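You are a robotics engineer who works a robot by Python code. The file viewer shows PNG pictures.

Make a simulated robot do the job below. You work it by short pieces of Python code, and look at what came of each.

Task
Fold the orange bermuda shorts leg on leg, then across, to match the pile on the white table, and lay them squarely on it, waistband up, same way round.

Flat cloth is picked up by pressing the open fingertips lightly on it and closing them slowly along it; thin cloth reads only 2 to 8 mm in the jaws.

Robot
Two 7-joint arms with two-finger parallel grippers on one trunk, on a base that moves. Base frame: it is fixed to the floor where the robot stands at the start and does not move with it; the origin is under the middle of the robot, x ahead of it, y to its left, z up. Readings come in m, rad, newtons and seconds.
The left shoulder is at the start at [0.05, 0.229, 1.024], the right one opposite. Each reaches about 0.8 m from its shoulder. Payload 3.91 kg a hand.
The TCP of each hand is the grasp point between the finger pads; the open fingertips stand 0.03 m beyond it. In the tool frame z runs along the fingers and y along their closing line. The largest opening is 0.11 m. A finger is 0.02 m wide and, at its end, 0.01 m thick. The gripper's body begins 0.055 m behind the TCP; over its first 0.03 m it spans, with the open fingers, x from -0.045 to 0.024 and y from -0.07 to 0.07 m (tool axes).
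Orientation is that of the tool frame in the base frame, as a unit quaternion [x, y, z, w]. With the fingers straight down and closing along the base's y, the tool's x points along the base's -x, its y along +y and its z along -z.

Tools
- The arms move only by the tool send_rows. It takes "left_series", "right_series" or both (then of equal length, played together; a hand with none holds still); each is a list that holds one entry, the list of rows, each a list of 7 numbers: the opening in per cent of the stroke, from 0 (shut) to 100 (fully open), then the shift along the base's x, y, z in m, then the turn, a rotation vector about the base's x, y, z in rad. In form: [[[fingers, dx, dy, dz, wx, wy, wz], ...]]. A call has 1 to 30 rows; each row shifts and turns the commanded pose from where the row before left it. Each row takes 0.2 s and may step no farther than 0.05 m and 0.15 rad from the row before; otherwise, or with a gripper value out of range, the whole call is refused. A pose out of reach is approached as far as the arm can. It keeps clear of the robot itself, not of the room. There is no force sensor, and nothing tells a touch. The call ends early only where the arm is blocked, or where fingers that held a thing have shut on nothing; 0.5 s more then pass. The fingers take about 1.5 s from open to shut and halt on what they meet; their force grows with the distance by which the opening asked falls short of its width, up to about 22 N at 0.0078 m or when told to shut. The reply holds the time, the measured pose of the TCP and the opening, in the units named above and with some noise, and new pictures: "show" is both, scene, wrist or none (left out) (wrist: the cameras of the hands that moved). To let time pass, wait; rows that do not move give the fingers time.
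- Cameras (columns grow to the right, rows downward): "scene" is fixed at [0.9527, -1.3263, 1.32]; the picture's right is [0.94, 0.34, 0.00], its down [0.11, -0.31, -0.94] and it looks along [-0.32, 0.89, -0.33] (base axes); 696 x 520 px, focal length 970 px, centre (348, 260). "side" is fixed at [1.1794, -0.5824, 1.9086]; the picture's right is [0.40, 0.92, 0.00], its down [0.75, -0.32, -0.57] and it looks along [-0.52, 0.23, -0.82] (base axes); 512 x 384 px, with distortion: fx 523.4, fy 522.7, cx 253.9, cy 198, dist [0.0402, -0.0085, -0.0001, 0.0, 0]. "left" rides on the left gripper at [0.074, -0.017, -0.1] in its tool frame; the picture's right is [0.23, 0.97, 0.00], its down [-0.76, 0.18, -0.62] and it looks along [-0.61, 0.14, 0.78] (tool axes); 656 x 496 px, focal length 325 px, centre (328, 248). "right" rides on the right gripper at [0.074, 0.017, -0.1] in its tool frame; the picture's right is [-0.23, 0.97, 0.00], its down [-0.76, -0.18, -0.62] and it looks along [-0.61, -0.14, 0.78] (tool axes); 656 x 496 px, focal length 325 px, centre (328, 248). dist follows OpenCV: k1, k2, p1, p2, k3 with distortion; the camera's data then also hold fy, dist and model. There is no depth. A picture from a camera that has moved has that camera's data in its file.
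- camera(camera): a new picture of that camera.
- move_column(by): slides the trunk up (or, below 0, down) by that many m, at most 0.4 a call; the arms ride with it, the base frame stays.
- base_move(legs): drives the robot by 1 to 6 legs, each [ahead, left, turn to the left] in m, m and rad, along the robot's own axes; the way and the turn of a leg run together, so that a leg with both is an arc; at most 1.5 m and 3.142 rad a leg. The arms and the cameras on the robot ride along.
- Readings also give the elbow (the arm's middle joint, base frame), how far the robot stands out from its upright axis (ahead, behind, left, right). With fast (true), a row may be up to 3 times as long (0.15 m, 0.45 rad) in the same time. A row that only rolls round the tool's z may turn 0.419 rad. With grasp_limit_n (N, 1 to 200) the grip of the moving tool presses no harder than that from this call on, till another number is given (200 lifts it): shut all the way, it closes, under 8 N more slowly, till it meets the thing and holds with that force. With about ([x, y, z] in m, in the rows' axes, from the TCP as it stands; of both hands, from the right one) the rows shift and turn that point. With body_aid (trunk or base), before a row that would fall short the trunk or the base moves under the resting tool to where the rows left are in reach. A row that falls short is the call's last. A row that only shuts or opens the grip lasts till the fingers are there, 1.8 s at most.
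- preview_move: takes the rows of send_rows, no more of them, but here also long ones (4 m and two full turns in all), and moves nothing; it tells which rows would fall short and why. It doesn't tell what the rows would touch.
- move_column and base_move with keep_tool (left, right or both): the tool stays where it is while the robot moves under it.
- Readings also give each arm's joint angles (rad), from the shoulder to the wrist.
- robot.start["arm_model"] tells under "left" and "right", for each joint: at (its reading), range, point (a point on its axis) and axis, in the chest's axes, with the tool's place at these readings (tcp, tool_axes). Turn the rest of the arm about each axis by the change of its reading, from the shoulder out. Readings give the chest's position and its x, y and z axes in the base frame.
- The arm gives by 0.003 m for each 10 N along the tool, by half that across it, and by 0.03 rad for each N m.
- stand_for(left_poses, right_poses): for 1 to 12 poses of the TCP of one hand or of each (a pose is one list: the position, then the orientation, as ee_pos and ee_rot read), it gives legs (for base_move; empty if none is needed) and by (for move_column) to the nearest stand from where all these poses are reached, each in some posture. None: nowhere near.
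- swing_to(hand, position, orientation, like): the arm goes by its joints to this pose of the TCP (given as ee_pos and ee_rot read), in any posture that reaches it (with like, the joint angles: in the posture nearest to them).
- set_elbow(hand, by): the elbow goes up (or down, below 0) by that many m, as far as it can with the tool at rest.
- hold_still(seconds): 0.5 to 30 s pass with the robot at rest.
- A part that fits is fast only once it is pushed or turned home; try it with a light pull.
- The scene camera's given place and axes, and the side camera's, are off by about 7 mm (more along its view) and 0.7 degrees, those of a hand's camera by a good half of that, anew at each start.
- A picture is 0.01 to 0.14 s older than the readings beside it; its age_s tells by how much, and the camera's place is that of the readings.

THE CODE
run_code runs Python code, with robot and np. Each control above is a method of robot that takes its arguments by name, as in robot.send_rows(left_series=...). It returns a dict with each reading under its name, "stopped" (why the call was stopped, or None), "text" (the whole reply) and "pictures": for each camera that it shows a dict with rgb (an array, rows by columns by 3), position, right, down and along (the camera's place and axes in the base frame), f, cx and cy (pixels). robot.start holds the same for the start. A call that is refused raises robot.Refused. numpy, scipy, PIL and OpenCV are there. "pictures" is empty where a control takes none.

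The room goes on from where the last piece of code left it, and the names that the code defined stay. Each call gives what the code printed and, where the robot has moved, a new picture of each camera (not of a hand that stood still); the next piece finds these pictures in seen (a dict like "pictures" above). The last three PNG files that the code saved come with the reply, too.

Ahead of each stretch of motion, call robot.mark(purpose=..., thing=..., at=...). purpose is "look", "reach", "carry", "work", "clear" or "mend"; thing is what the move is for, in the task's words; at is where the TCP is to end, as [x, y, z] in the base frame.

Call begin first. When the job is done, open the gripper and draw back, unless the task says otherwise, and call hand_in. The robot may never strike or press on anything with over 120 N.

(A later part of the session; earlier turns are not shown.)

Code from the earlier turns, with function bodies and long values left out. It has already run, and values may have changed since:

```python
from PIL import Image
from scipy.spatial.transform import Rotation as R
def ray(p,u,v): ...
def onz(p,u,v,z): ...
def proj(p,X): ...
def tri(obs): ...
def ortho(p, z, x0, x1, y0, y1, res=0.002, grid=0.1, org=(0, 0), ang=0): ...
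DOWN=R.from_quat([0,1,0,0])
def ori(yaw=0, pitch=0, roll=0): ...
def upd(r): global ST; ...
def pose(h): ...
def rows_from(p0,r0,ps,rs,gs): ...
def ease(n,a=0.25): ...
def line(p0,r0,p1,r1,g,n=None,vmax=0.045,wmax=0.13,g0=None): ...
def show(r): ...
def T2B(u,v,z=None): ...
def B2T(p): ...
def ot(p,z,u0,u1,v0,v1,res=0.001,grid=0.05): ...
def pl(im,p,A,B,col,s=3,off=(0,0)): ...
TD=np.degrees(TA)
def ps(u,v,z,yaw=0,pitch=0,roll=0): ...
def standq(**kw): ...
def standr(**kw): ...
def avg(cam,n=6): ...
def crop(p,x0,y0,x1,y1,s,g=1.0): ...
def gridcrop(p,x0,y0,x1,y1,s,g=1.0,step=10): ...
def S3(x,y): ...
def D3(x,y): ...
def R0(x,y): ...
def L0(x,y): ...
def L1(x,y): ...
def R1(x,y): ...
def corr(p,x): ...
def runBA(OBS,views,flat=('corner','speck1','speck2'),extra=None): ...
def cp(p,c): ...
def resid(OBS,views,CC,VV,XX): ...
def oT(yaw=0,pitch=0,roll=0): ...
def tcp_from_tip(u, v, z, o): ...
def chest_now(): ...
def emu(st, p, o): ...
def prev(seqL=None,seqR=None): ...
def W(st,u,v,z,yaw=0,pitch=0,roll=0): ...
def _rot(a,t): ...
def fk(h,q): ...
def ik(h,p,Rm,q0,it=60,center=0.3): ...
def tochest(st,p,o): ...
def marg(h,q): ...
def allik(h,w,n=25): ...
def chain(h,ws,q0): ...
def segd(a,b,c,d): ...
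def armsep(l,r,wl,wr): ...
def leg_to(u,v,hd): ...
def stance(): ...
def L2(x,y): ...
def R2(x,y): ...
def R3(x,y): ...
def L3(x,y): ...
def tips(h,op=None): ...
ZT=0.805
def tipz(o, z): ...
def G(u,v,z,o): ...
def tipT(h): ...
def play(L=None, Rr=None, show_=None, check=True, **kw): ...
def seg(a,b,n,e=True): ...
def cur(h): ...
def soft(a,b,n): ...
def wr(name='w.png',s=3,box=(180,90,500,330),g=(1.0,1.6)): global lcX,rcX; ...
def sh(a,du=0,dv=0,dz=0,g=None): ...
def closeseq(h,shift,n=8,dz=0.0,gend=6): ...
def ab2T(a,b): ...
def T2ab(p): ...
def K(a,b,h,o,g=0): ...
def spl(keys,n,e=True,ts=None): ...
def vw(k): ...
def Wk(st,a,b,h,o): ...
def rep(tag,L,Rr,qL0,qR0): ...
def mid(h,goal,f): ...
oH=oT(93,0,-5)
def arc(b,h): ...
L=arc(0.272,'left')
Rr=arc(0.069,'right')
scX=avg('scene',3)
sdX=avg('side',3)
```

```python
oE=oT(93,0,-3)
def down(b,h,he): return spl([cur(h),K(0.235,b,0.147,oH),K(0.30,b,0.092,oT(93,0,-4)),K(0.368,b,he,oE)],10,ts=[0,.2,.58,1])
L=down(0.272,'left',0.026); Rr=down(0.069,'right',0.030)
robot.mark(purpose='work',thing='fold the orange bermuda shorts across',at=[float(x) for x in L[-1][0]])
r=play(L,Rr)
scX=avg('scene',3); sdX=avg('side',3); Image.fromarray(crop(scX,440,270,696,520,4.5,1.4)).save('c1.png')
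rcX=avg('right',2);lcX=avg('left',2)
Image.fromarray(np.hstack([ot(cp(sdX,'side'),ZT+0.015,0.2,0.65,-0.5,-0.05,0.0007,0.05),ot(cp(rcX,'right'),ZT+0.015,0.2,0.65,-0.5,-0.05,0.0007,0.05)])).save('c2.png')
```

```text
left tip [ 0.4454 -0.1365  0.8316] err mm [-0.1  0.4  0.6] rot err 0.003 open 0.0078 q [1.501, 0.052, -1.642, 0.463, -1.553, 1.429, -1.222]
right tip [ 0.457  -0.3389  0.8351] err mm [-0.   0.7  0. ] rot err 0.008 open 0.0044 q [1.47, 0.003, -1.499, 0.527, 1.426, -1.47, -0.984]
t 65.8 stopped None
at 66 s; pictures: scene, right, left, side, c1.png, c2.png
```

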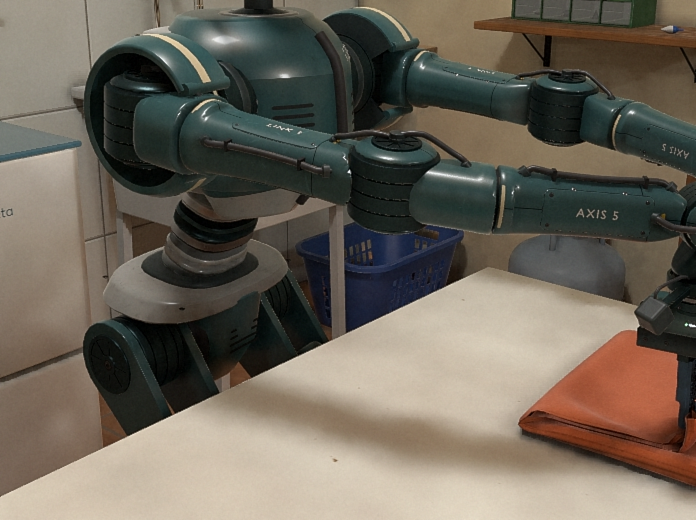

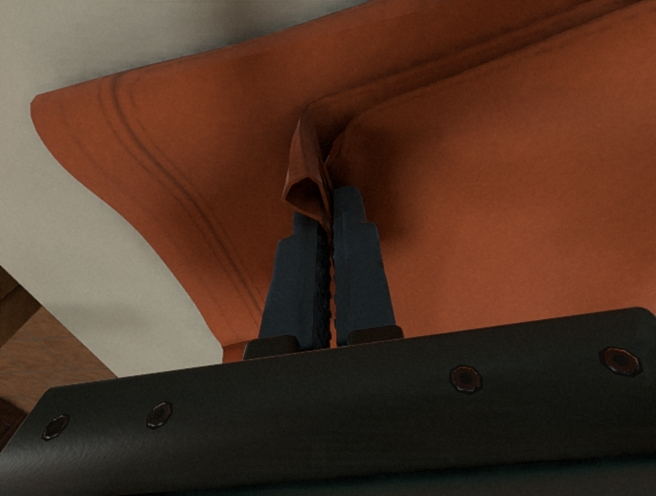

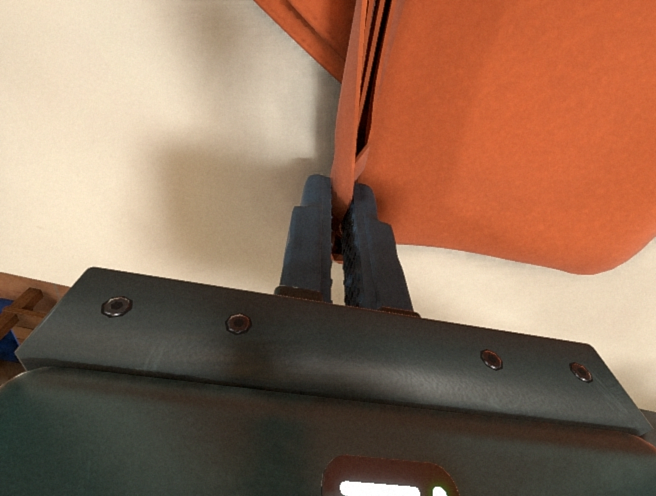

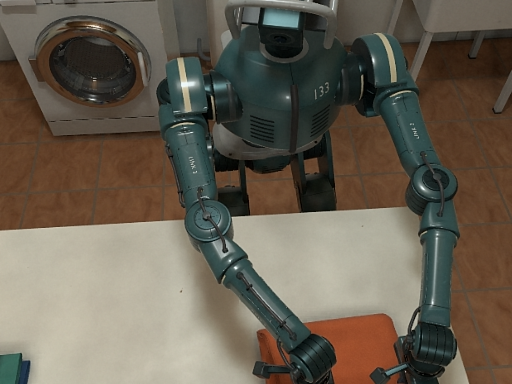

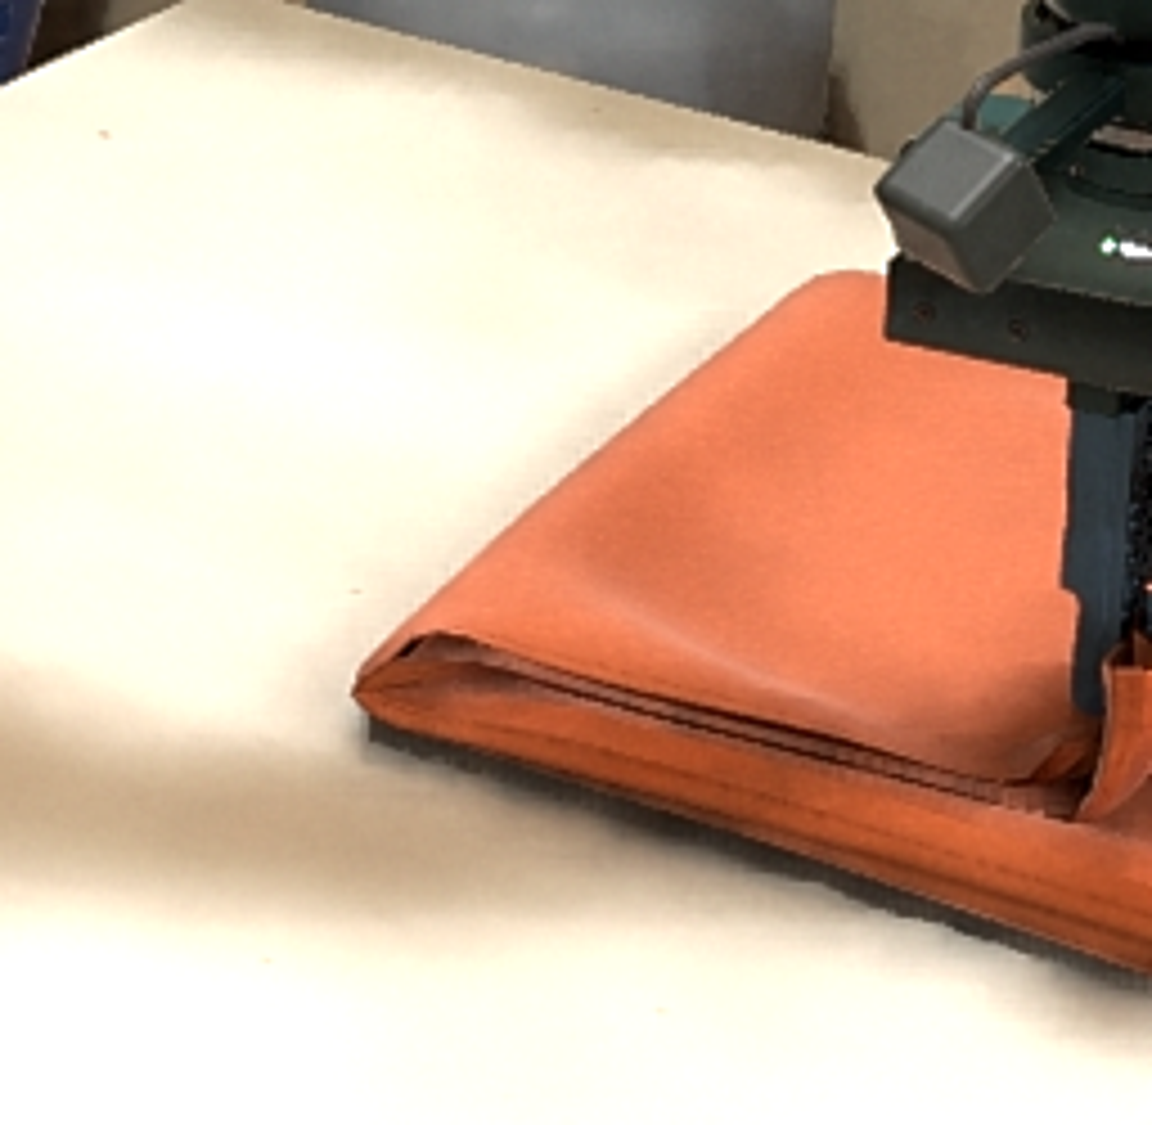

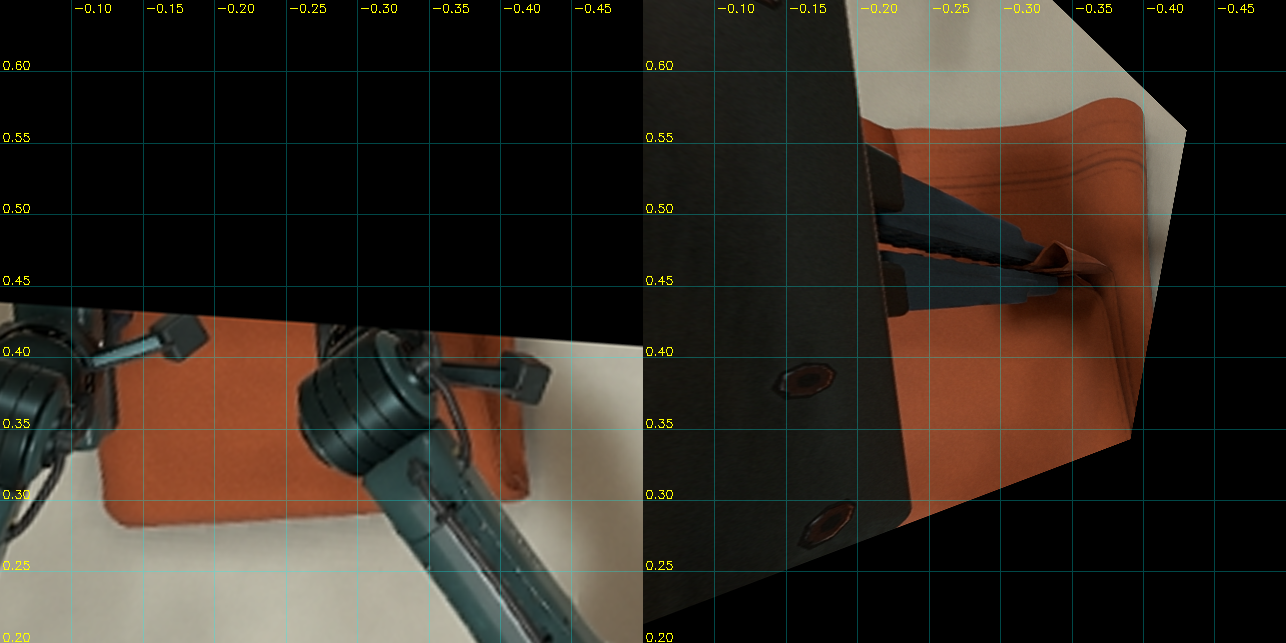

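```python
def rel(b,h,he): return spl([cur(h),K(0.378,b,he+0.001,oT(93,0,-7),24),K(0.393,b,he+0.002,oT(93,0,-12),42),K(0.435,b,he+0.005,oT(93,0,-25),45),K(0.44,b,he+0.06,oT(93,0,-27),55)],11,False,ts=[0,2,4,8,11])
L=rel(0.272,'left',0.026); Rr=rel(0.069,'right',0.030)
robot.mark(purpose='clear',thing='hems of the orange bermuda shorts',at=[float(x) for x in L[-1][0]])
r=play(L,Rr)
scX=avg('scene',3); sdX=avg('side',3); Image.fromarray(crop(scX,440,270,696,520,4.5,1.4)).save('c1.png')
rcX=avg('right',2);lcX=avg('left',2)
Image.fromarray(np.hstack([ot(cp(lcX,'left'),ZT+0.015,0.2,0.65,-0.5,-0.05,0.0007,0.05),ot(cp(rcX,'right'),ZT+0.015,0.2,0.65,-0.5,-0.05,0.0007,0.05)])).save('c2.png')
```

```text
left tip [ 0.5177 -0.1328  0.8918] err mm [0.2 0.1 0.9] rot err 0.005 open 0.06 q [1.587, 0.176, -1.672, 0.719, -1.719, 1.107, -1.033]
right tip [ 0.529  -0.3356  0.8947] err mm [-0.1 -0.  -0.3] rot err 0.004 open 0.0607 q [1.559, 0.101, -1.585, 0.742, 1.25, -1.201, -0.799]
t 68.5 stopped None
at 69 s; pictures: scene, right, left, side, c1.png, c2.png
```

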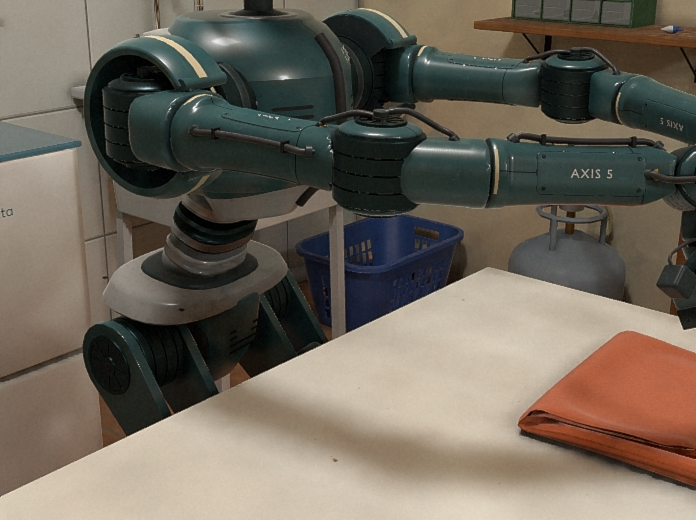

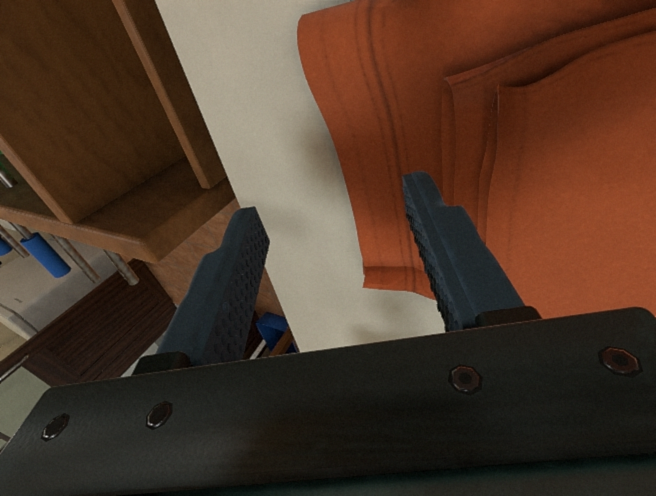

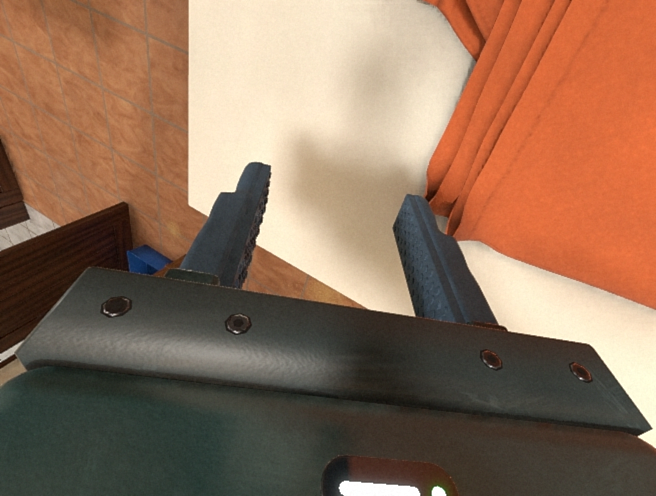

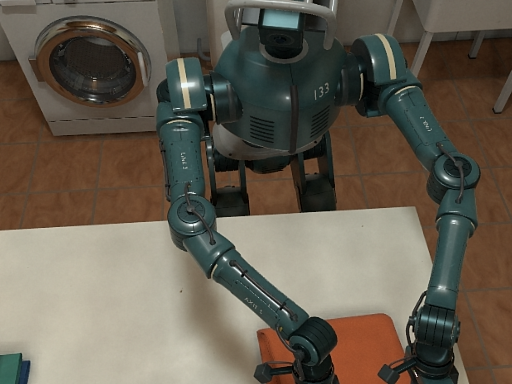

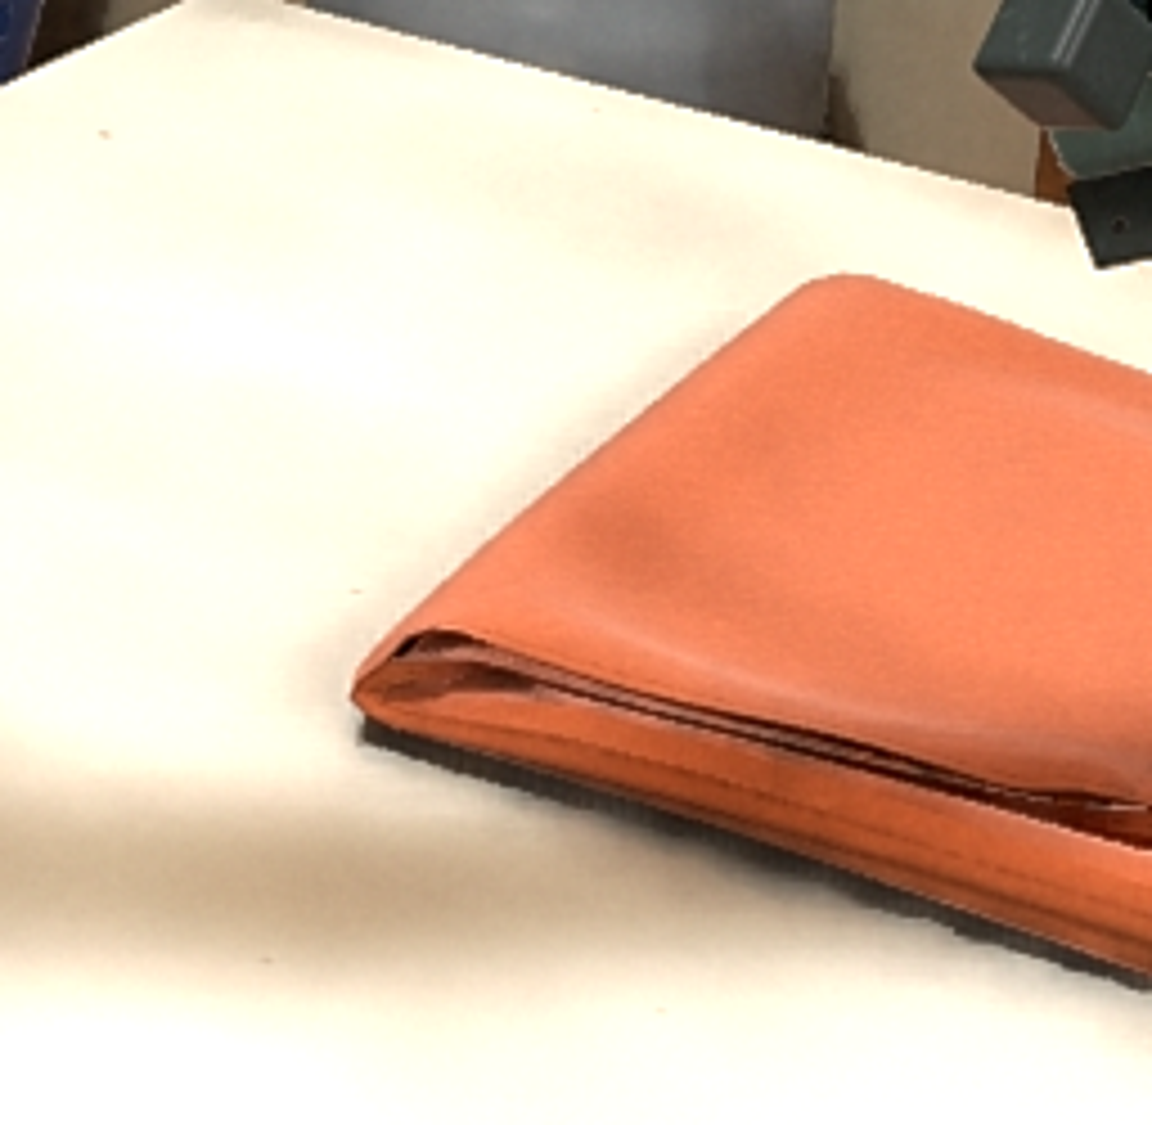

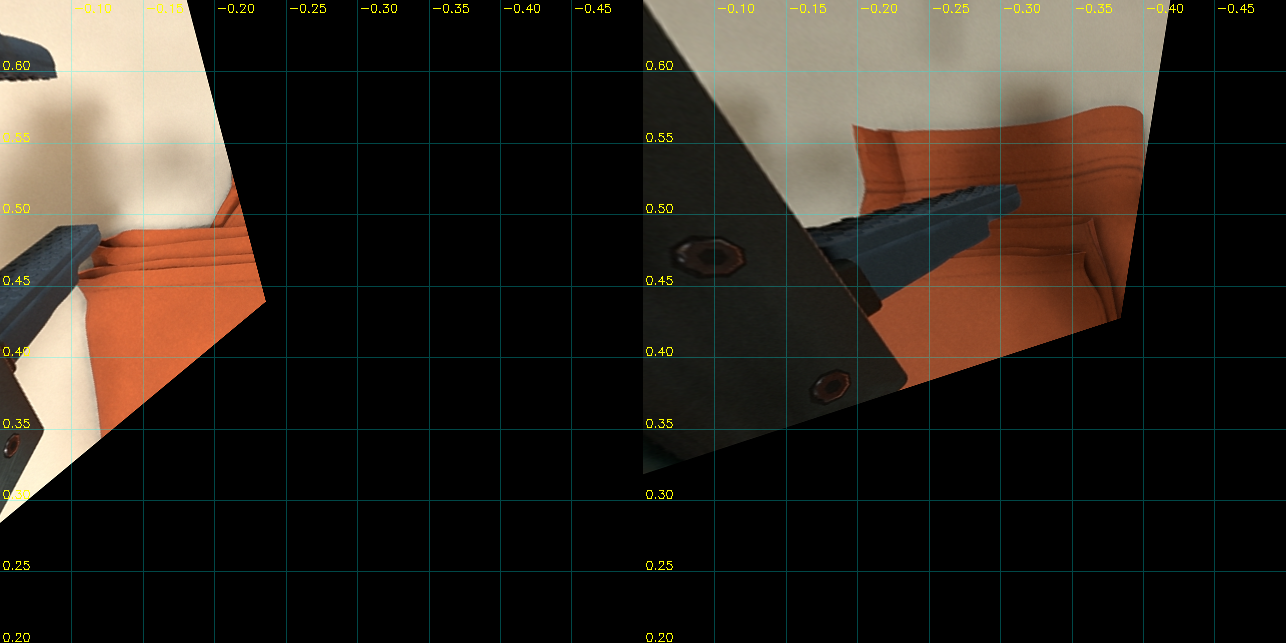

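```python
def o2(yaw=0,pitch=0,roll=0):
    return R.from_euler('z',TD+yaw,degrees=True)*R.from_euler('x',roll,degrees=True)*R.from_euler('y',-pitch,degrees=True)*DOWN
def W2(st,u,v,z,o): return (st,tcp_from_tip(u,v,z,o),o)
ZP=0.832
qL3=np.array([1.6,0.9,-1.6,1.2,-1.2,1.3,-1.6]); qR3=np.array([1.6,0.2,-1.5,0.8,1.0,-1.3,-0.5])
for hd in (-26,-30,-34,-38):
  for cz in (1.10,1.14):
   for pL,pR in ((38,38),(38,28)):
    u0=-(0.155+0.0012*abs(hd)); v0=-1.187+np.sqrt(0.336**2-(0.028-u0)**2)
    st=(round(u0,3),round(float(v0),3),hd,cz)
    L=[W2(st,0.557,-0.905,ZP+0.26,o2(0,pL,35)),W2(st,0.557,-1.0,ZP+0.15,o2(0,pL,22)),W2(st,0.557,-1.14,ZP+0.03,o2(0,pL,0))]
    Rr=[W2(st,0.362,-0.905,ZP+0.26,o2(0,pR,40)),W2(st,0.362,-1.0,ZP+0.15,o2(0,pR,35)),W2(st,0.362,-1.14,ZP+0.03,o2(0,pR,25))]
    cl,cr=rep((st,pL,pR),L,Rr,qL3,qR3)
```

```text
((-0.186, -0.928, -26, 1.1), 38, 38) L err 0.001 q4min 0.13 marg 0.21 q4max 1.06 | R err 0.000 q4min 1.33 marg 0.30 q4max 1.51 | sep 0.10
((-0.186, -0.928, -26, 1.1), 38, 28) L err 0.001 q4min 0.13 marg 0.21 q4max 1.06 | R err 0.000 q4min 1.14 marg 0.25 q4max 1.34 | sep 0.09
((-0.186, -0.928, -26, 1.14), 38, 38) L err 0.007 q4min 0.19 marg 0.24 q4max 1.12 | R err 0.000 q4min 1.38 marg 0.31 q4max 1.51 | sep 0.11
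((-0.186, -0.928, -26, 1.14), 38, 28) L err 0.007 q4min 0.19 marg 0.24 q4max 1.12 | R err 0.000 q4min 1.20 marg 0.27 q4max 1.34 | sep 0.10
((-0.191, -0.932, -30, 1.1), 38, 38) L err 0.000 q4min 0.56 marg 0.36 q4max 1.15 | R err 0.000 q4min 1.22 marg 0.20 q4max 1.40 | sep 0.11
((-0.191, -0.932, -30, 1.1), 38, 28) L err 0.000 q4min 0.56 marg 0.36 q4max 1.15 | R err 0.000 q4min 1.00 marg 0.14 q4max 1.21 | sep 0.10
((-0.191, -0.932, -30, 1.14), 38, 38) L err 0.000 q4min 0.47 marg 0.38 q4max 1.20 | R err 0.000 q4min 1.27 marg 0.21 q4max 1.40 | sep 0.11
((-0.191, -0.932, -30, 1.14), 38, 28) L err 0.000 q4min 0.47 marg 0.38 q4max 1.20 | R err 0.000 q4min 1.07 marg 0.16 q4max 1.22 | sep 0.10
((-0.196, -0.936, -34, 1.1), 38, 38) L err 0.000 q4min 0.75 marg 0.33 q4max 1.23 | R err 0.000 q4min 1.09 marg 0.10 q4max 1.28 | sep 0.11
((-0.196, -0.936, -34, 1.1), 38, 28) L err 0.000 q4min 0.75 marg 0.33 q4max 1.23 | R err 0.000 q4min 0.84 marg 0.02 q4max 1.07 | sep 0.10
((-0.196, -0.936, -34, 1.14), 38, 38) L err 0.000 q4min 0.69 marg 0.35 q4max 1.28 | R err 0.000 q4min 1.15 marg 0.11 q4max 1.29 | sep 0.11
((-0.196, -0.936, -34, 1.14), 38, 28) L err 0.000 q4min 0.69 marg 0.35 q4max 1.28 | R err 0.000 q4min 0.92 marg 0.04 q4max 1.09 | sep 0.10
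((-0.201, -0.941, -38, 1.1), 38, 38) L err 0.000 q4min 0.90 marg 0.30 q4max 1.31 | R err 0.023 q4min 0.95 marg 0.01 q4max 1.16 | sep 0.11
((-0.201, -0.941, -38, 1.1), 38, 28) L err 0.000 q4min 0.90 marg 0.30 q4max 1.31 | R err 0.109 q4min 0.70 marg 0.01 q4max 0.92 | sep 0.10
((-0.201, -0.941, -38, 1.14), 38, 38) L err 0.000 q4min 0.85 marg 0.32 q4max 1.36 | R err 0.010 q4min 1.01 marg 0.01 q4max 1.16 | sep 0.11
((-0.201, -0.941, -38, 1.14), 38, 28) L err 0.000 q4min 0.85 marg 0.32 q4max 1.36 | R err 0.089 q4min 0.77 marg 0.01 q4max 0.93 | sep 0.11
at 69 s; pictures: none, as the robot has not moved
```

```python
st0=stance()
def fullseq(st,pL,pR,rL0,rR0,rL1,rR1,v0=-0.905):
    yaw=93.3
    L=[Wk(st0,0.215,0.25,0.08,o2(yaw,pL,0)),Wk(st0,0.215,0.25,0.0,o2(yaw,pL,0)),Wk(st0,0.24,0.25,0.0,o2(yaw,pL,0)),Wk(st0,0.34,0.25,0.2,o2(yaw,pL,0)),Wk(st0,0.36,0.25,0.29,o2(yaw,pL,0))]
    Rr=[Wk(st0,0.215,0.055,0.08,o2(yaw,pR,0)),Wk(st0,0.215,0.055,0.0,o2(yaw,pR,0)),Wk(st0,0.24,0.055,0.0,o2(yaw,pR,0)),Wk(st0,0.34,0.055,0.2,o2(yaw,pR,0)),Wk(st0,0.36,0.055,0.29,o2(yaw,pR,0))]
    for s_ in (0,0.25,0.5,0.75,1):
        v=v0+(-1.14-v0)*s_; z=ZP+0.26+(0.03-0.26)*s_
        L.append(W2(st,0.557,v,z,o2(0,pL,rL0+(rL1-rL0)*s_))); Rr.append(W2(st,0.362,v,z,o2(0,pR,rR0+(rR1-rR0)*s_)))
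    L.append(W2(st,0.557,-1.20,ZP+0.04,o2(0,pL,rL1-20))); Rr.append(W2(st,0.362,-1.20,ZP+0.04,o2(0,pR,rR1)))
    return L,Rr
for hd in (-30,-34,-38):
    u0=-(0.155+0.0012*abs(hd)); v0=-1.187+np.sqrt(0.336**2-(0.028-u0)**2); st=(round(u0,3),round(float(v0),3),hd,1.10)
    for par in ((35,35,35,40,0,25),(35,35,15,35,0,25),(32,40,15,40,0,30),(35,40,0,30,0,20)):
        print(st,par,prev(*fullseq(st,*par)).replace('; with body_aid the robot looks for a place from which the rows are in reach',''))
```

```text
(-0.191, -0.932, -30, 1.1) (35, 35, 35, 40, 0, 25) left hand would fall short: row 4, 5, 6 (row 4: joint 2, 4 at its end (1 is at the shoulder); short by 0.023 m and 0.0 rad; another posture of the arm reaches the last pose)
right hand would fall short: row 6 (row 6: the arm would meet the other arm; short by 0.364 m and 1.012 rad; another posture of the arm reaches the last pose)
(-0.191, -0.932, -30, 1.1) (35, 35, 15, 35, 0, 25) left hand would fall short: row 4, 5, 6 (row 4: joint 2, 4 at its end (1 is at the shoulder); short by 0.023 m and 0.0 rad; another posture of the arm reaches the last pose)
(-0.191, -0.932, -30, 1.1) (32, 40, 15, 40, 0, 30) left hand would fall short: row 4, 5, 6 (row 4: the arm is stretched; short by 0.019 m and 0.0 rad; another posture of the arm reaches the last pose)
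(-0.191, -0.932, -30, 1.1) (35, 40, 0, 30, 0, 20) left hand would fall short: row 4, 5, 6 (row 4: joint 2, 4 at its end (1 is at the shoulder); short by 0.023 m and 0.0 rad; another posture of the arm reaches the last pose)
(-0.196, -0.936, -34, 1.1) (35, 35, 35, 40, 0, 25) left hand would fall short: row 4, 5, 6 (row 4: joint 2, 4 at its end (1 is at the shoulder); short by 0.023 m and 0.0 rad; another posture of the arm reaches the last pose)
right hand would fall short: row 6 (row 6: the arm would meet the other arm; short by 0.398 m and 0.96 rad; another posture of the arm reaches the last pose)
(-0.196, -0.936, -34, 1.1) (35, 35, 15, 35, 0, 25) left hand would fall short: row 4, 5, 6 (row 4: joint 2, 4 at its end (1 is at the shoulder); short by 0.023 m and 0.0 rad; another posture of the arm reaches the last pose)
(-0.196, -0.936, -34, 1.1) (32, 40, 15, 40, 0, 30) left hand would fall short: row 4, 5, 6 (row 4: the arm is stretched; short by 0.019 m and 0.0 rad; another posture of the arm reaches the last pose)
(-0.196, -0.936, -34, 1.1) (35, 40, 0, 30, 0, 20) left hand would fall short: row 4, 5, 6 (row 4: joint 2, 4 at its end (1 is at the shoulder); short by 0.023 m and 0.0 rad; another posture of the arm reaches the last pose)
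(-0.201, -0.941, -38, 1.1) (35, 35, 35, 40, 0, 25) left hand would fall short: row 4, 5, 6 (row 4: joint 2, 4 at its end (1 is at the shoulder); short by 0.023 m and 0.0 rad; another posture of the arm reaches the last pose)
right hand would fall short: row 6 (row 6: the arm would meet the other arm; short by 0.439 m and 0.942 rad; another posture of the arm reaches the last pose)
(-0.201, -0.941, -38, 1.1) (35, 35, 15, 35, 0, 25) left hand would fall short: row 4, 5, 6 (row 4: joint 2, 4 at its end (1 is at the shoulder); short by 0.023 m and 0.0 rad; another posture of the arm reaches the last pose)
right hand would fall short: row 6 (row 6: joint 2 at its end (1 is at the shoulder); short by 0.021 m and 0.035 rad; another posture of the arm reaches the last pose)
(-0.201, -0.941, -38, 1.1) (32, 40, 15, 40, 0, 30) left hand would fall short: row 4, 5, 6 (row 4: the arm is stretched; short by 0.019 m and 0.0 rad; another posture of the arm reaches the last pose)
(-0.201, -0.941, -38, 1.1) (35, 40, 0, 30, 0, 20) left hand would fall short: row 4, 5, 6 (row 4: joint 2, 4 at its end (1 is at the shoulder); short by 0.023 m and 0.0 rad; another posture of the arm reaches the last pose)
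right hand would fall short: row 6 (row 6: joint 2 at its end (1 is at the shoulder); short by 0.019 m and 0.035 rad; another posture of the arm reaches the last pose)
at 69 s; pictures: scene, side
```

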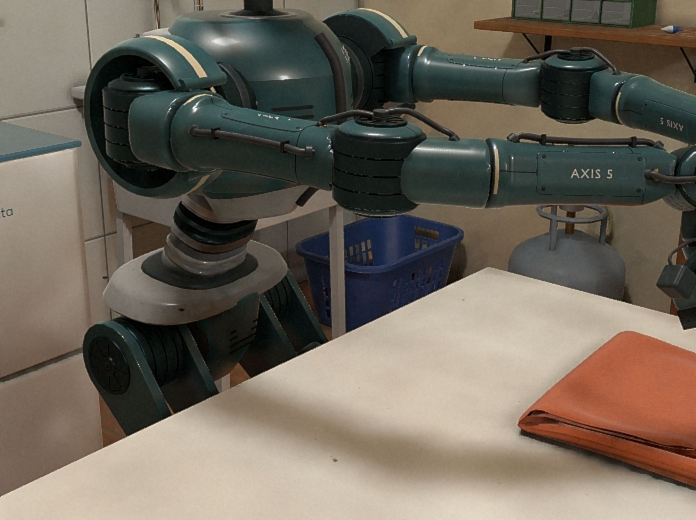

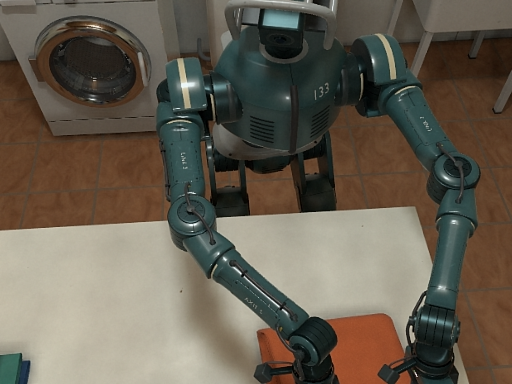

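```python
def fullseq(st,pL,pR,rL0,rR0,rL1,rR1,v0=-0.905):
    yaw=93.3
    L=[Wk(st0,0.215,0.25,0.08,o2(yaw,pL,0)),Wk(st0,0.215,0.25,0.0,o2(yaw,pL,0)),Wk(st0,0.24,0.25,0.0,o2(yaw,pL,0)),Wk(st0,0.275,0.25,0.15,o2(yaw,pL,0)),Wk(st0,0.28,0.25,0.29,o2(yaw,pL,0))]
    Rr=[Wk(st0,0.215,0.055,0.08,o2(yaw,pR,0)),Wk(st0,0.215,0.055,0.0,o2(yaw,pR,0)),Wk(st0,0.24,0.055,0.0,o2(yaw,pR,0)),Wk(st0,0.275,0.055,0.15,o2(yaw,pR,0)),Wk(st0,0.28,0.055,0.29,o2(yaw,pR,0))]
    for s_ in (0,0.25,0.5,0.75,1):
        v=v0+(-1.14-v0)*s_; z=ZP+0.26+(0.03-0.26)*s_
        L.append(W2(st,0.557,v,z,o2(0,pL,rL0+(rL1-rL0)*s_))); Rr.append(W2(st,0.362,v,z,o2(0,pR,rR0+(rR1-rR0)*s_)))
    L.append(W2(st,0.557,-1.20,ZP+0.04,o2(0,pL,rL1-20))); Rr.append(W2(st,0.362,-1.20,ZP+0.04,o2(0,pR,rR1)))
    return L,Rr
for hd in (-31,-34):
    u0=-(0.155+0.0012*abs(hd)); v0=-1.187+np.sqrt(0.336**2-(0.028-u0)**2); st=(round(u0,3),round(float(v0),3),hd,1.10)
    for par in ((35,35,15,35,0,25),(35,35,15,35,0,25,-0.88),(33,38,15,40,0,30,-0.88),(35,38,20,40,8,30,-0.89),(35,38,10,30,5,25,-0.89),(30,38,15,35,0,30)):
        print(st,par,prev(*fullseq(st,*par)).replace('; with body_aid the robot looks for a place from which the rows are in reach',''))
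```

```text
(-0.192, -0.933, -31, 1.1) (35, 35, 15, 35, 0, 25) every row is in reach
(-0.192, -0.933, -31, 1.1) (35, 35, 15, 35, 0, 25, -0.88) every row is in reach
(-0.192, -0.933, -31, 1.1) (33, 38, 15, 40, 0, 30, -0.88) every row is in reach
(-0.192, -0.933, -31, 1.1) (35, 38, 20, 40, 8, 30, -0.89) left hand would fall short: row 10, 11 (row 10: the arm is stretched; short by 0.006 m and 0.0 rad; another posture of the arm reaches the last pose)
(-0.192, -0.933, -31, 1.1) (35, 38, 10, 30, 5, 25, -0.89) every row is in reach
(-0.192, -0.933, -31, 1.1) (30, 38, 15, 35, 0, 30) every row is in reach
(-0.196, -0.936, -34, 1.1) (35, 35, 15, 35, 0, 25) every row is in reach
(-0.196, -0.936, -34, 1.1) (35, 35, 15, 35, 0, 25, -0.88) every row is in reach
(-0.196, -0.936, -34, 1.1) (33, 38, 15, 40, 0, 30, -0.88) every row is in reach
(-0.196, -0.936, -34, 1.1) (35, 38, 20, 40, 8, 30, -0.89) every row is in reach
(-0.196, -0.936, -34, 1.1) (35, 38, 10, 30, 5, 25, -0.89) every row is in reach
(-0.196, -0.936, -34, 1.1) (30, 38, 15, 35, 0, 30) every row is in reach
at 69 s; pictures: scene, side
```

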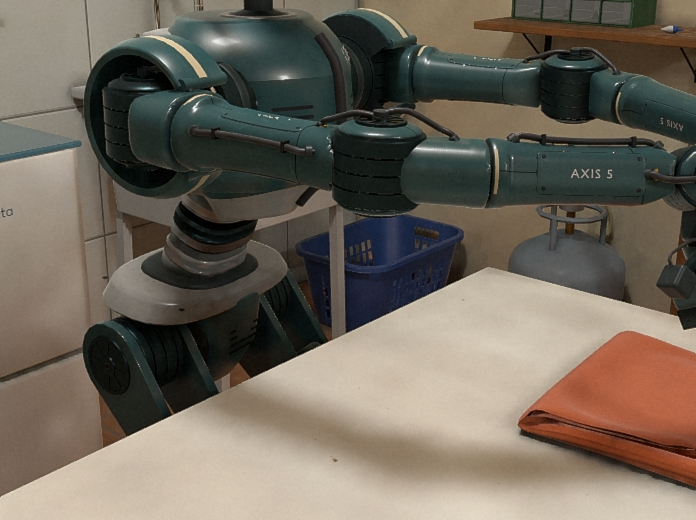

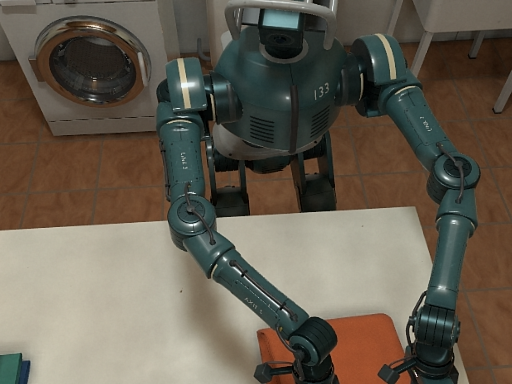

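```python
print(prev(*fullseq((-0.196,-0.936,-34,1.10),32,32,12,35,0,28,-0.89)))
oP=o2(93.3,32,-8)
def appr(h,b): return spl([cur(h),(K(0.32,b,0.10,oP)[0],mid(h,oP,0.6),62),K(0.228,b,0.07,oP,64),K(0.222,b,0.035,oP,64),K(0.222,b,0.008,oP,64)],14,False,ts=[0,4,8.5,11,14])
L=appr('left',0.25); Rr=appr('right',0.055)
robot.mark(purpose='reach',thing='cross fold of the folded orange bermuda shorts',at=[float(x) for x in L[-1][0]])
r=play(L,Rr)
if r:
    wr(box=(130,40,560,330),s=2.5)
    scX=avg('scene',3); Image.fromarray(crop(scX,440,240,696,490,4.5,1.4)).save('c1.png')
```

```text
every row is in reach
left tip [ 0.3004 -0.1668  0.813 ] err mm [-0.7  0.6  0.1] rot err 0.008 open 0.069 q [1.635, 0.134, -1.983, 1.401, -1.754, 1.663, -0.319]
right tip [ 0.3125 -0.3616  0.8127] err mm [ 0.5  0.  -0.2] rot err 0.005 open 0.069 q [1.25, 0.777, -1.454, 1.738, 1.546, -0.965, -0.667]
t 71.8 stopped None
at 72 s; pictures: scene, right, left, side, w.png, c1.png
```

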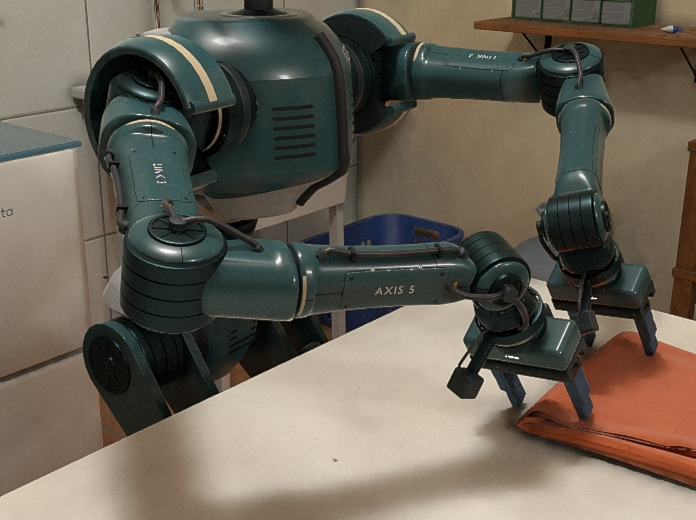

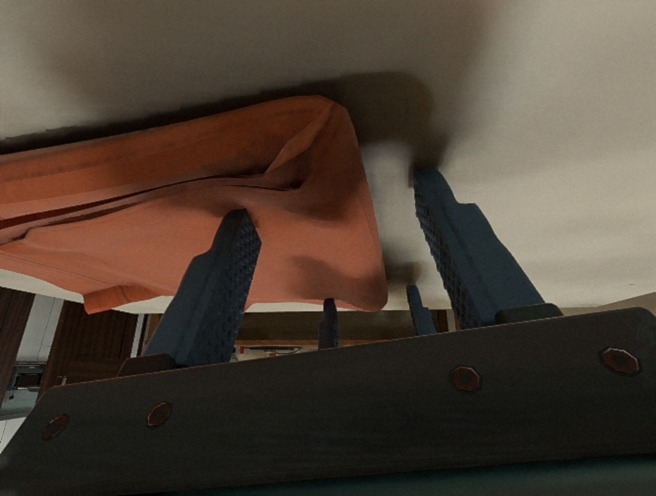

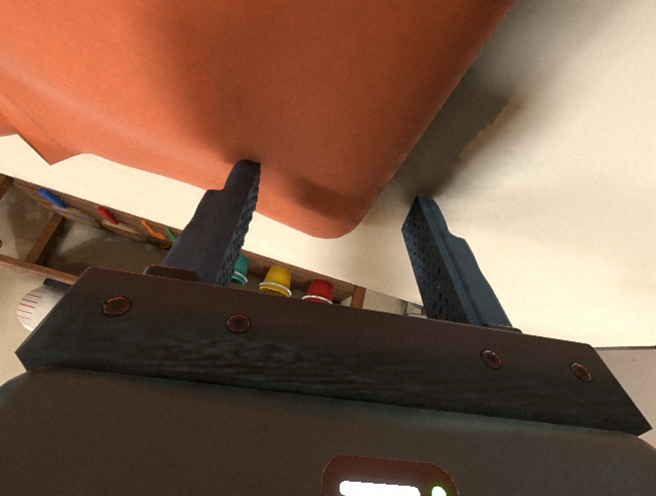

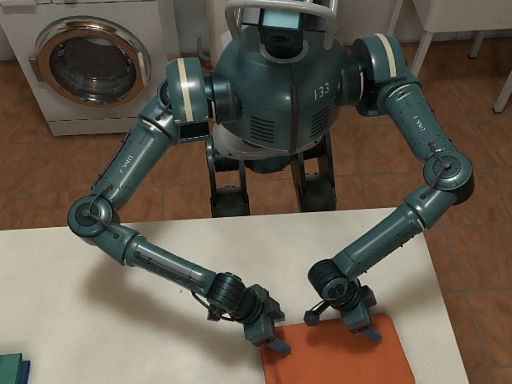

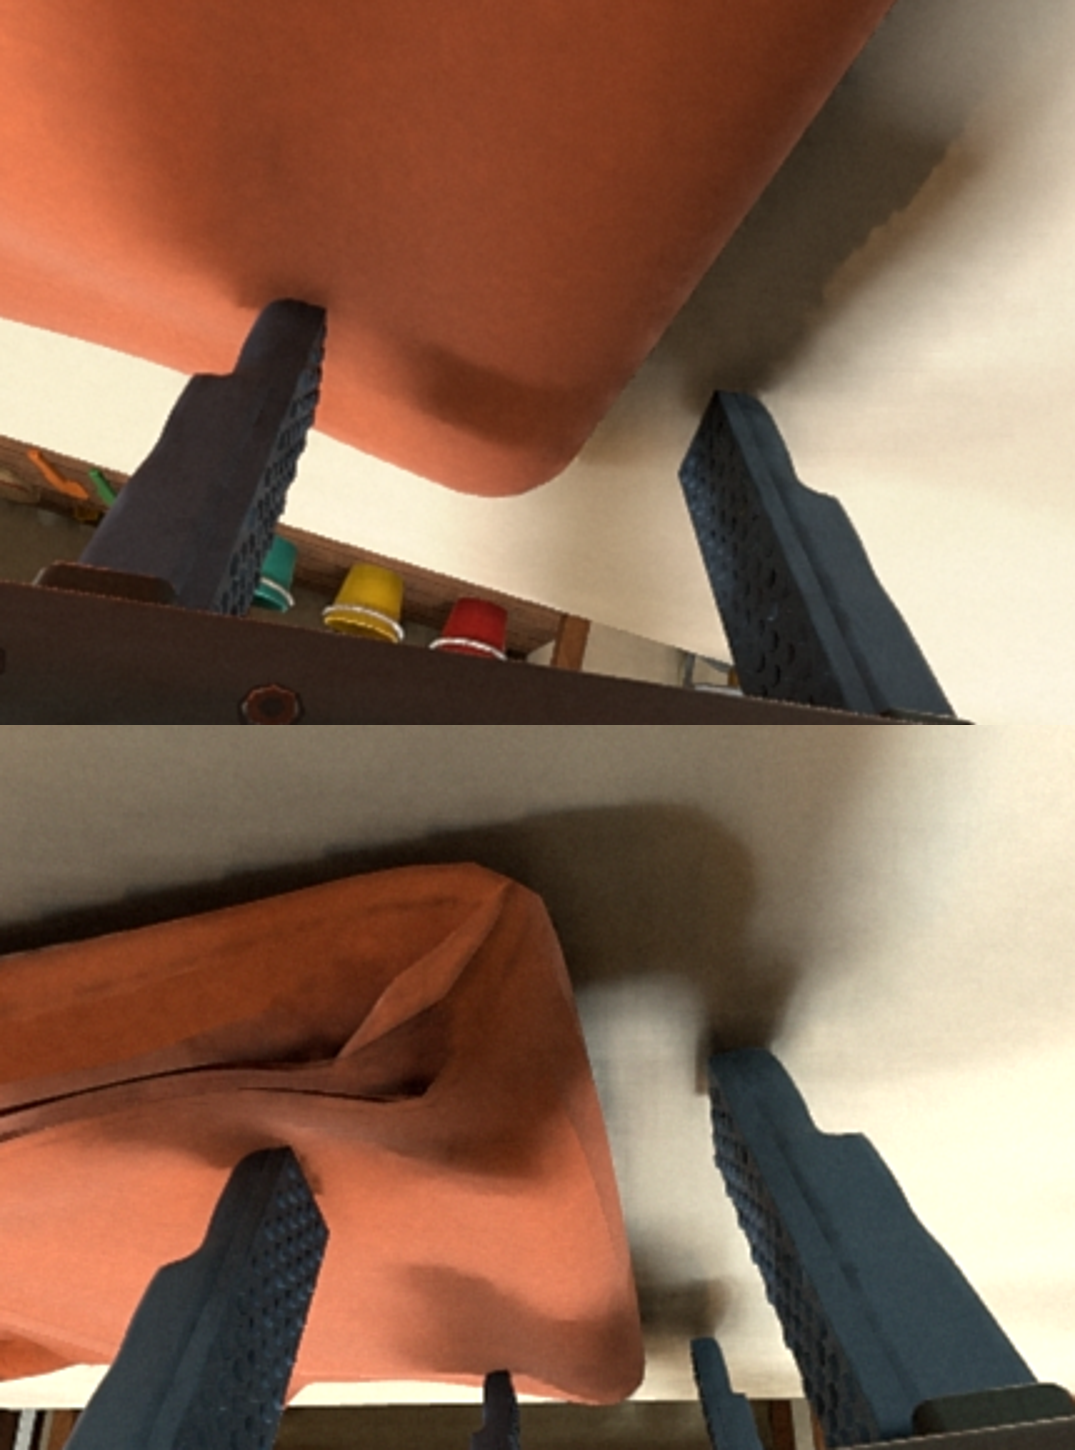

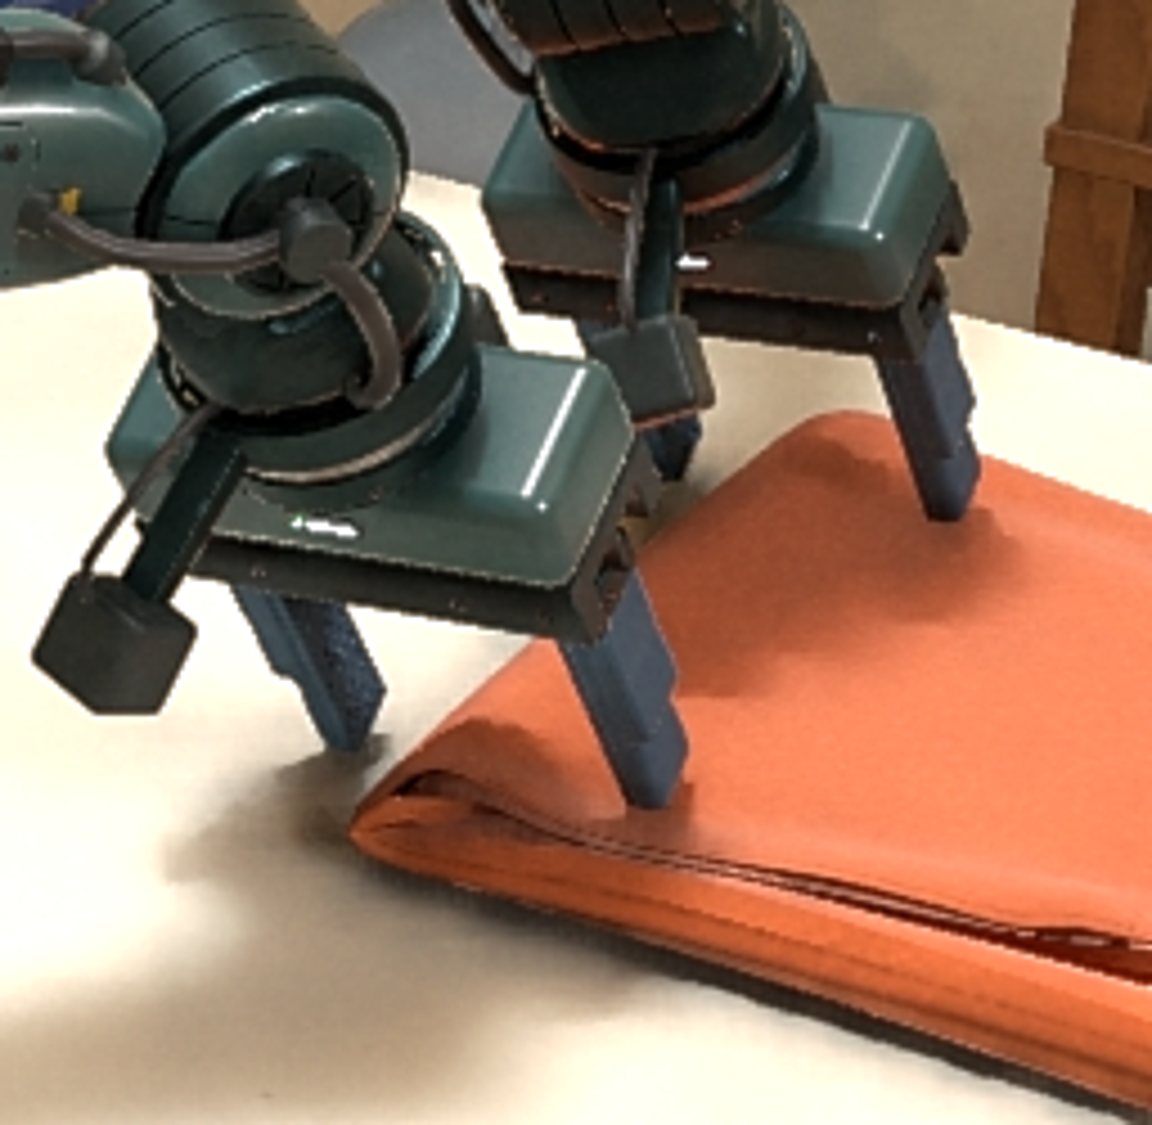

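```python
robot.mark(purpose='work',thing='pinch the cross fold of the folded orange bermuda shorts',at=[float(x) for x in K(0.246,0.25,0.002,oP)[0]])
def cl_(h,b):
    s=spl([cur(h),K(0.225,b,0.003,oP,58),K(0.246,b,0.001,oP,12)],8,False,ts=[0,1,8]); return s+[(s[-1][0],oP,0)]
r=play(cl_('left',0.25),cl_('right',0.055))
wr(box=(130,40,560,330),s=2.5)
scX=avg('scene',3); Image.fromarray(crop(scX,440,240,696,490,4.5,1.4)).save('c1.png')
```

```text
left tip [ 0.3241 -0.1669  0.8112] err mm [-1.5 -0.7  5.2] rot err 0.008 open 0.0113 q [1.616, 0.091, -1.986, 1.272, -1.765, 1.641, -0.393]
right tip [ 0.3352 -0.3574  0.8125] err mm [-0.1  2.8  6.4] rot err 0.015 open 0.0124 q [1.243, 0.73, -1.431, 1.628, 1.59, -0.97, -0.752]
t 74.2 stopped None
at 74 s; pictures: scene, right, left, side, w.png, c1.png
```

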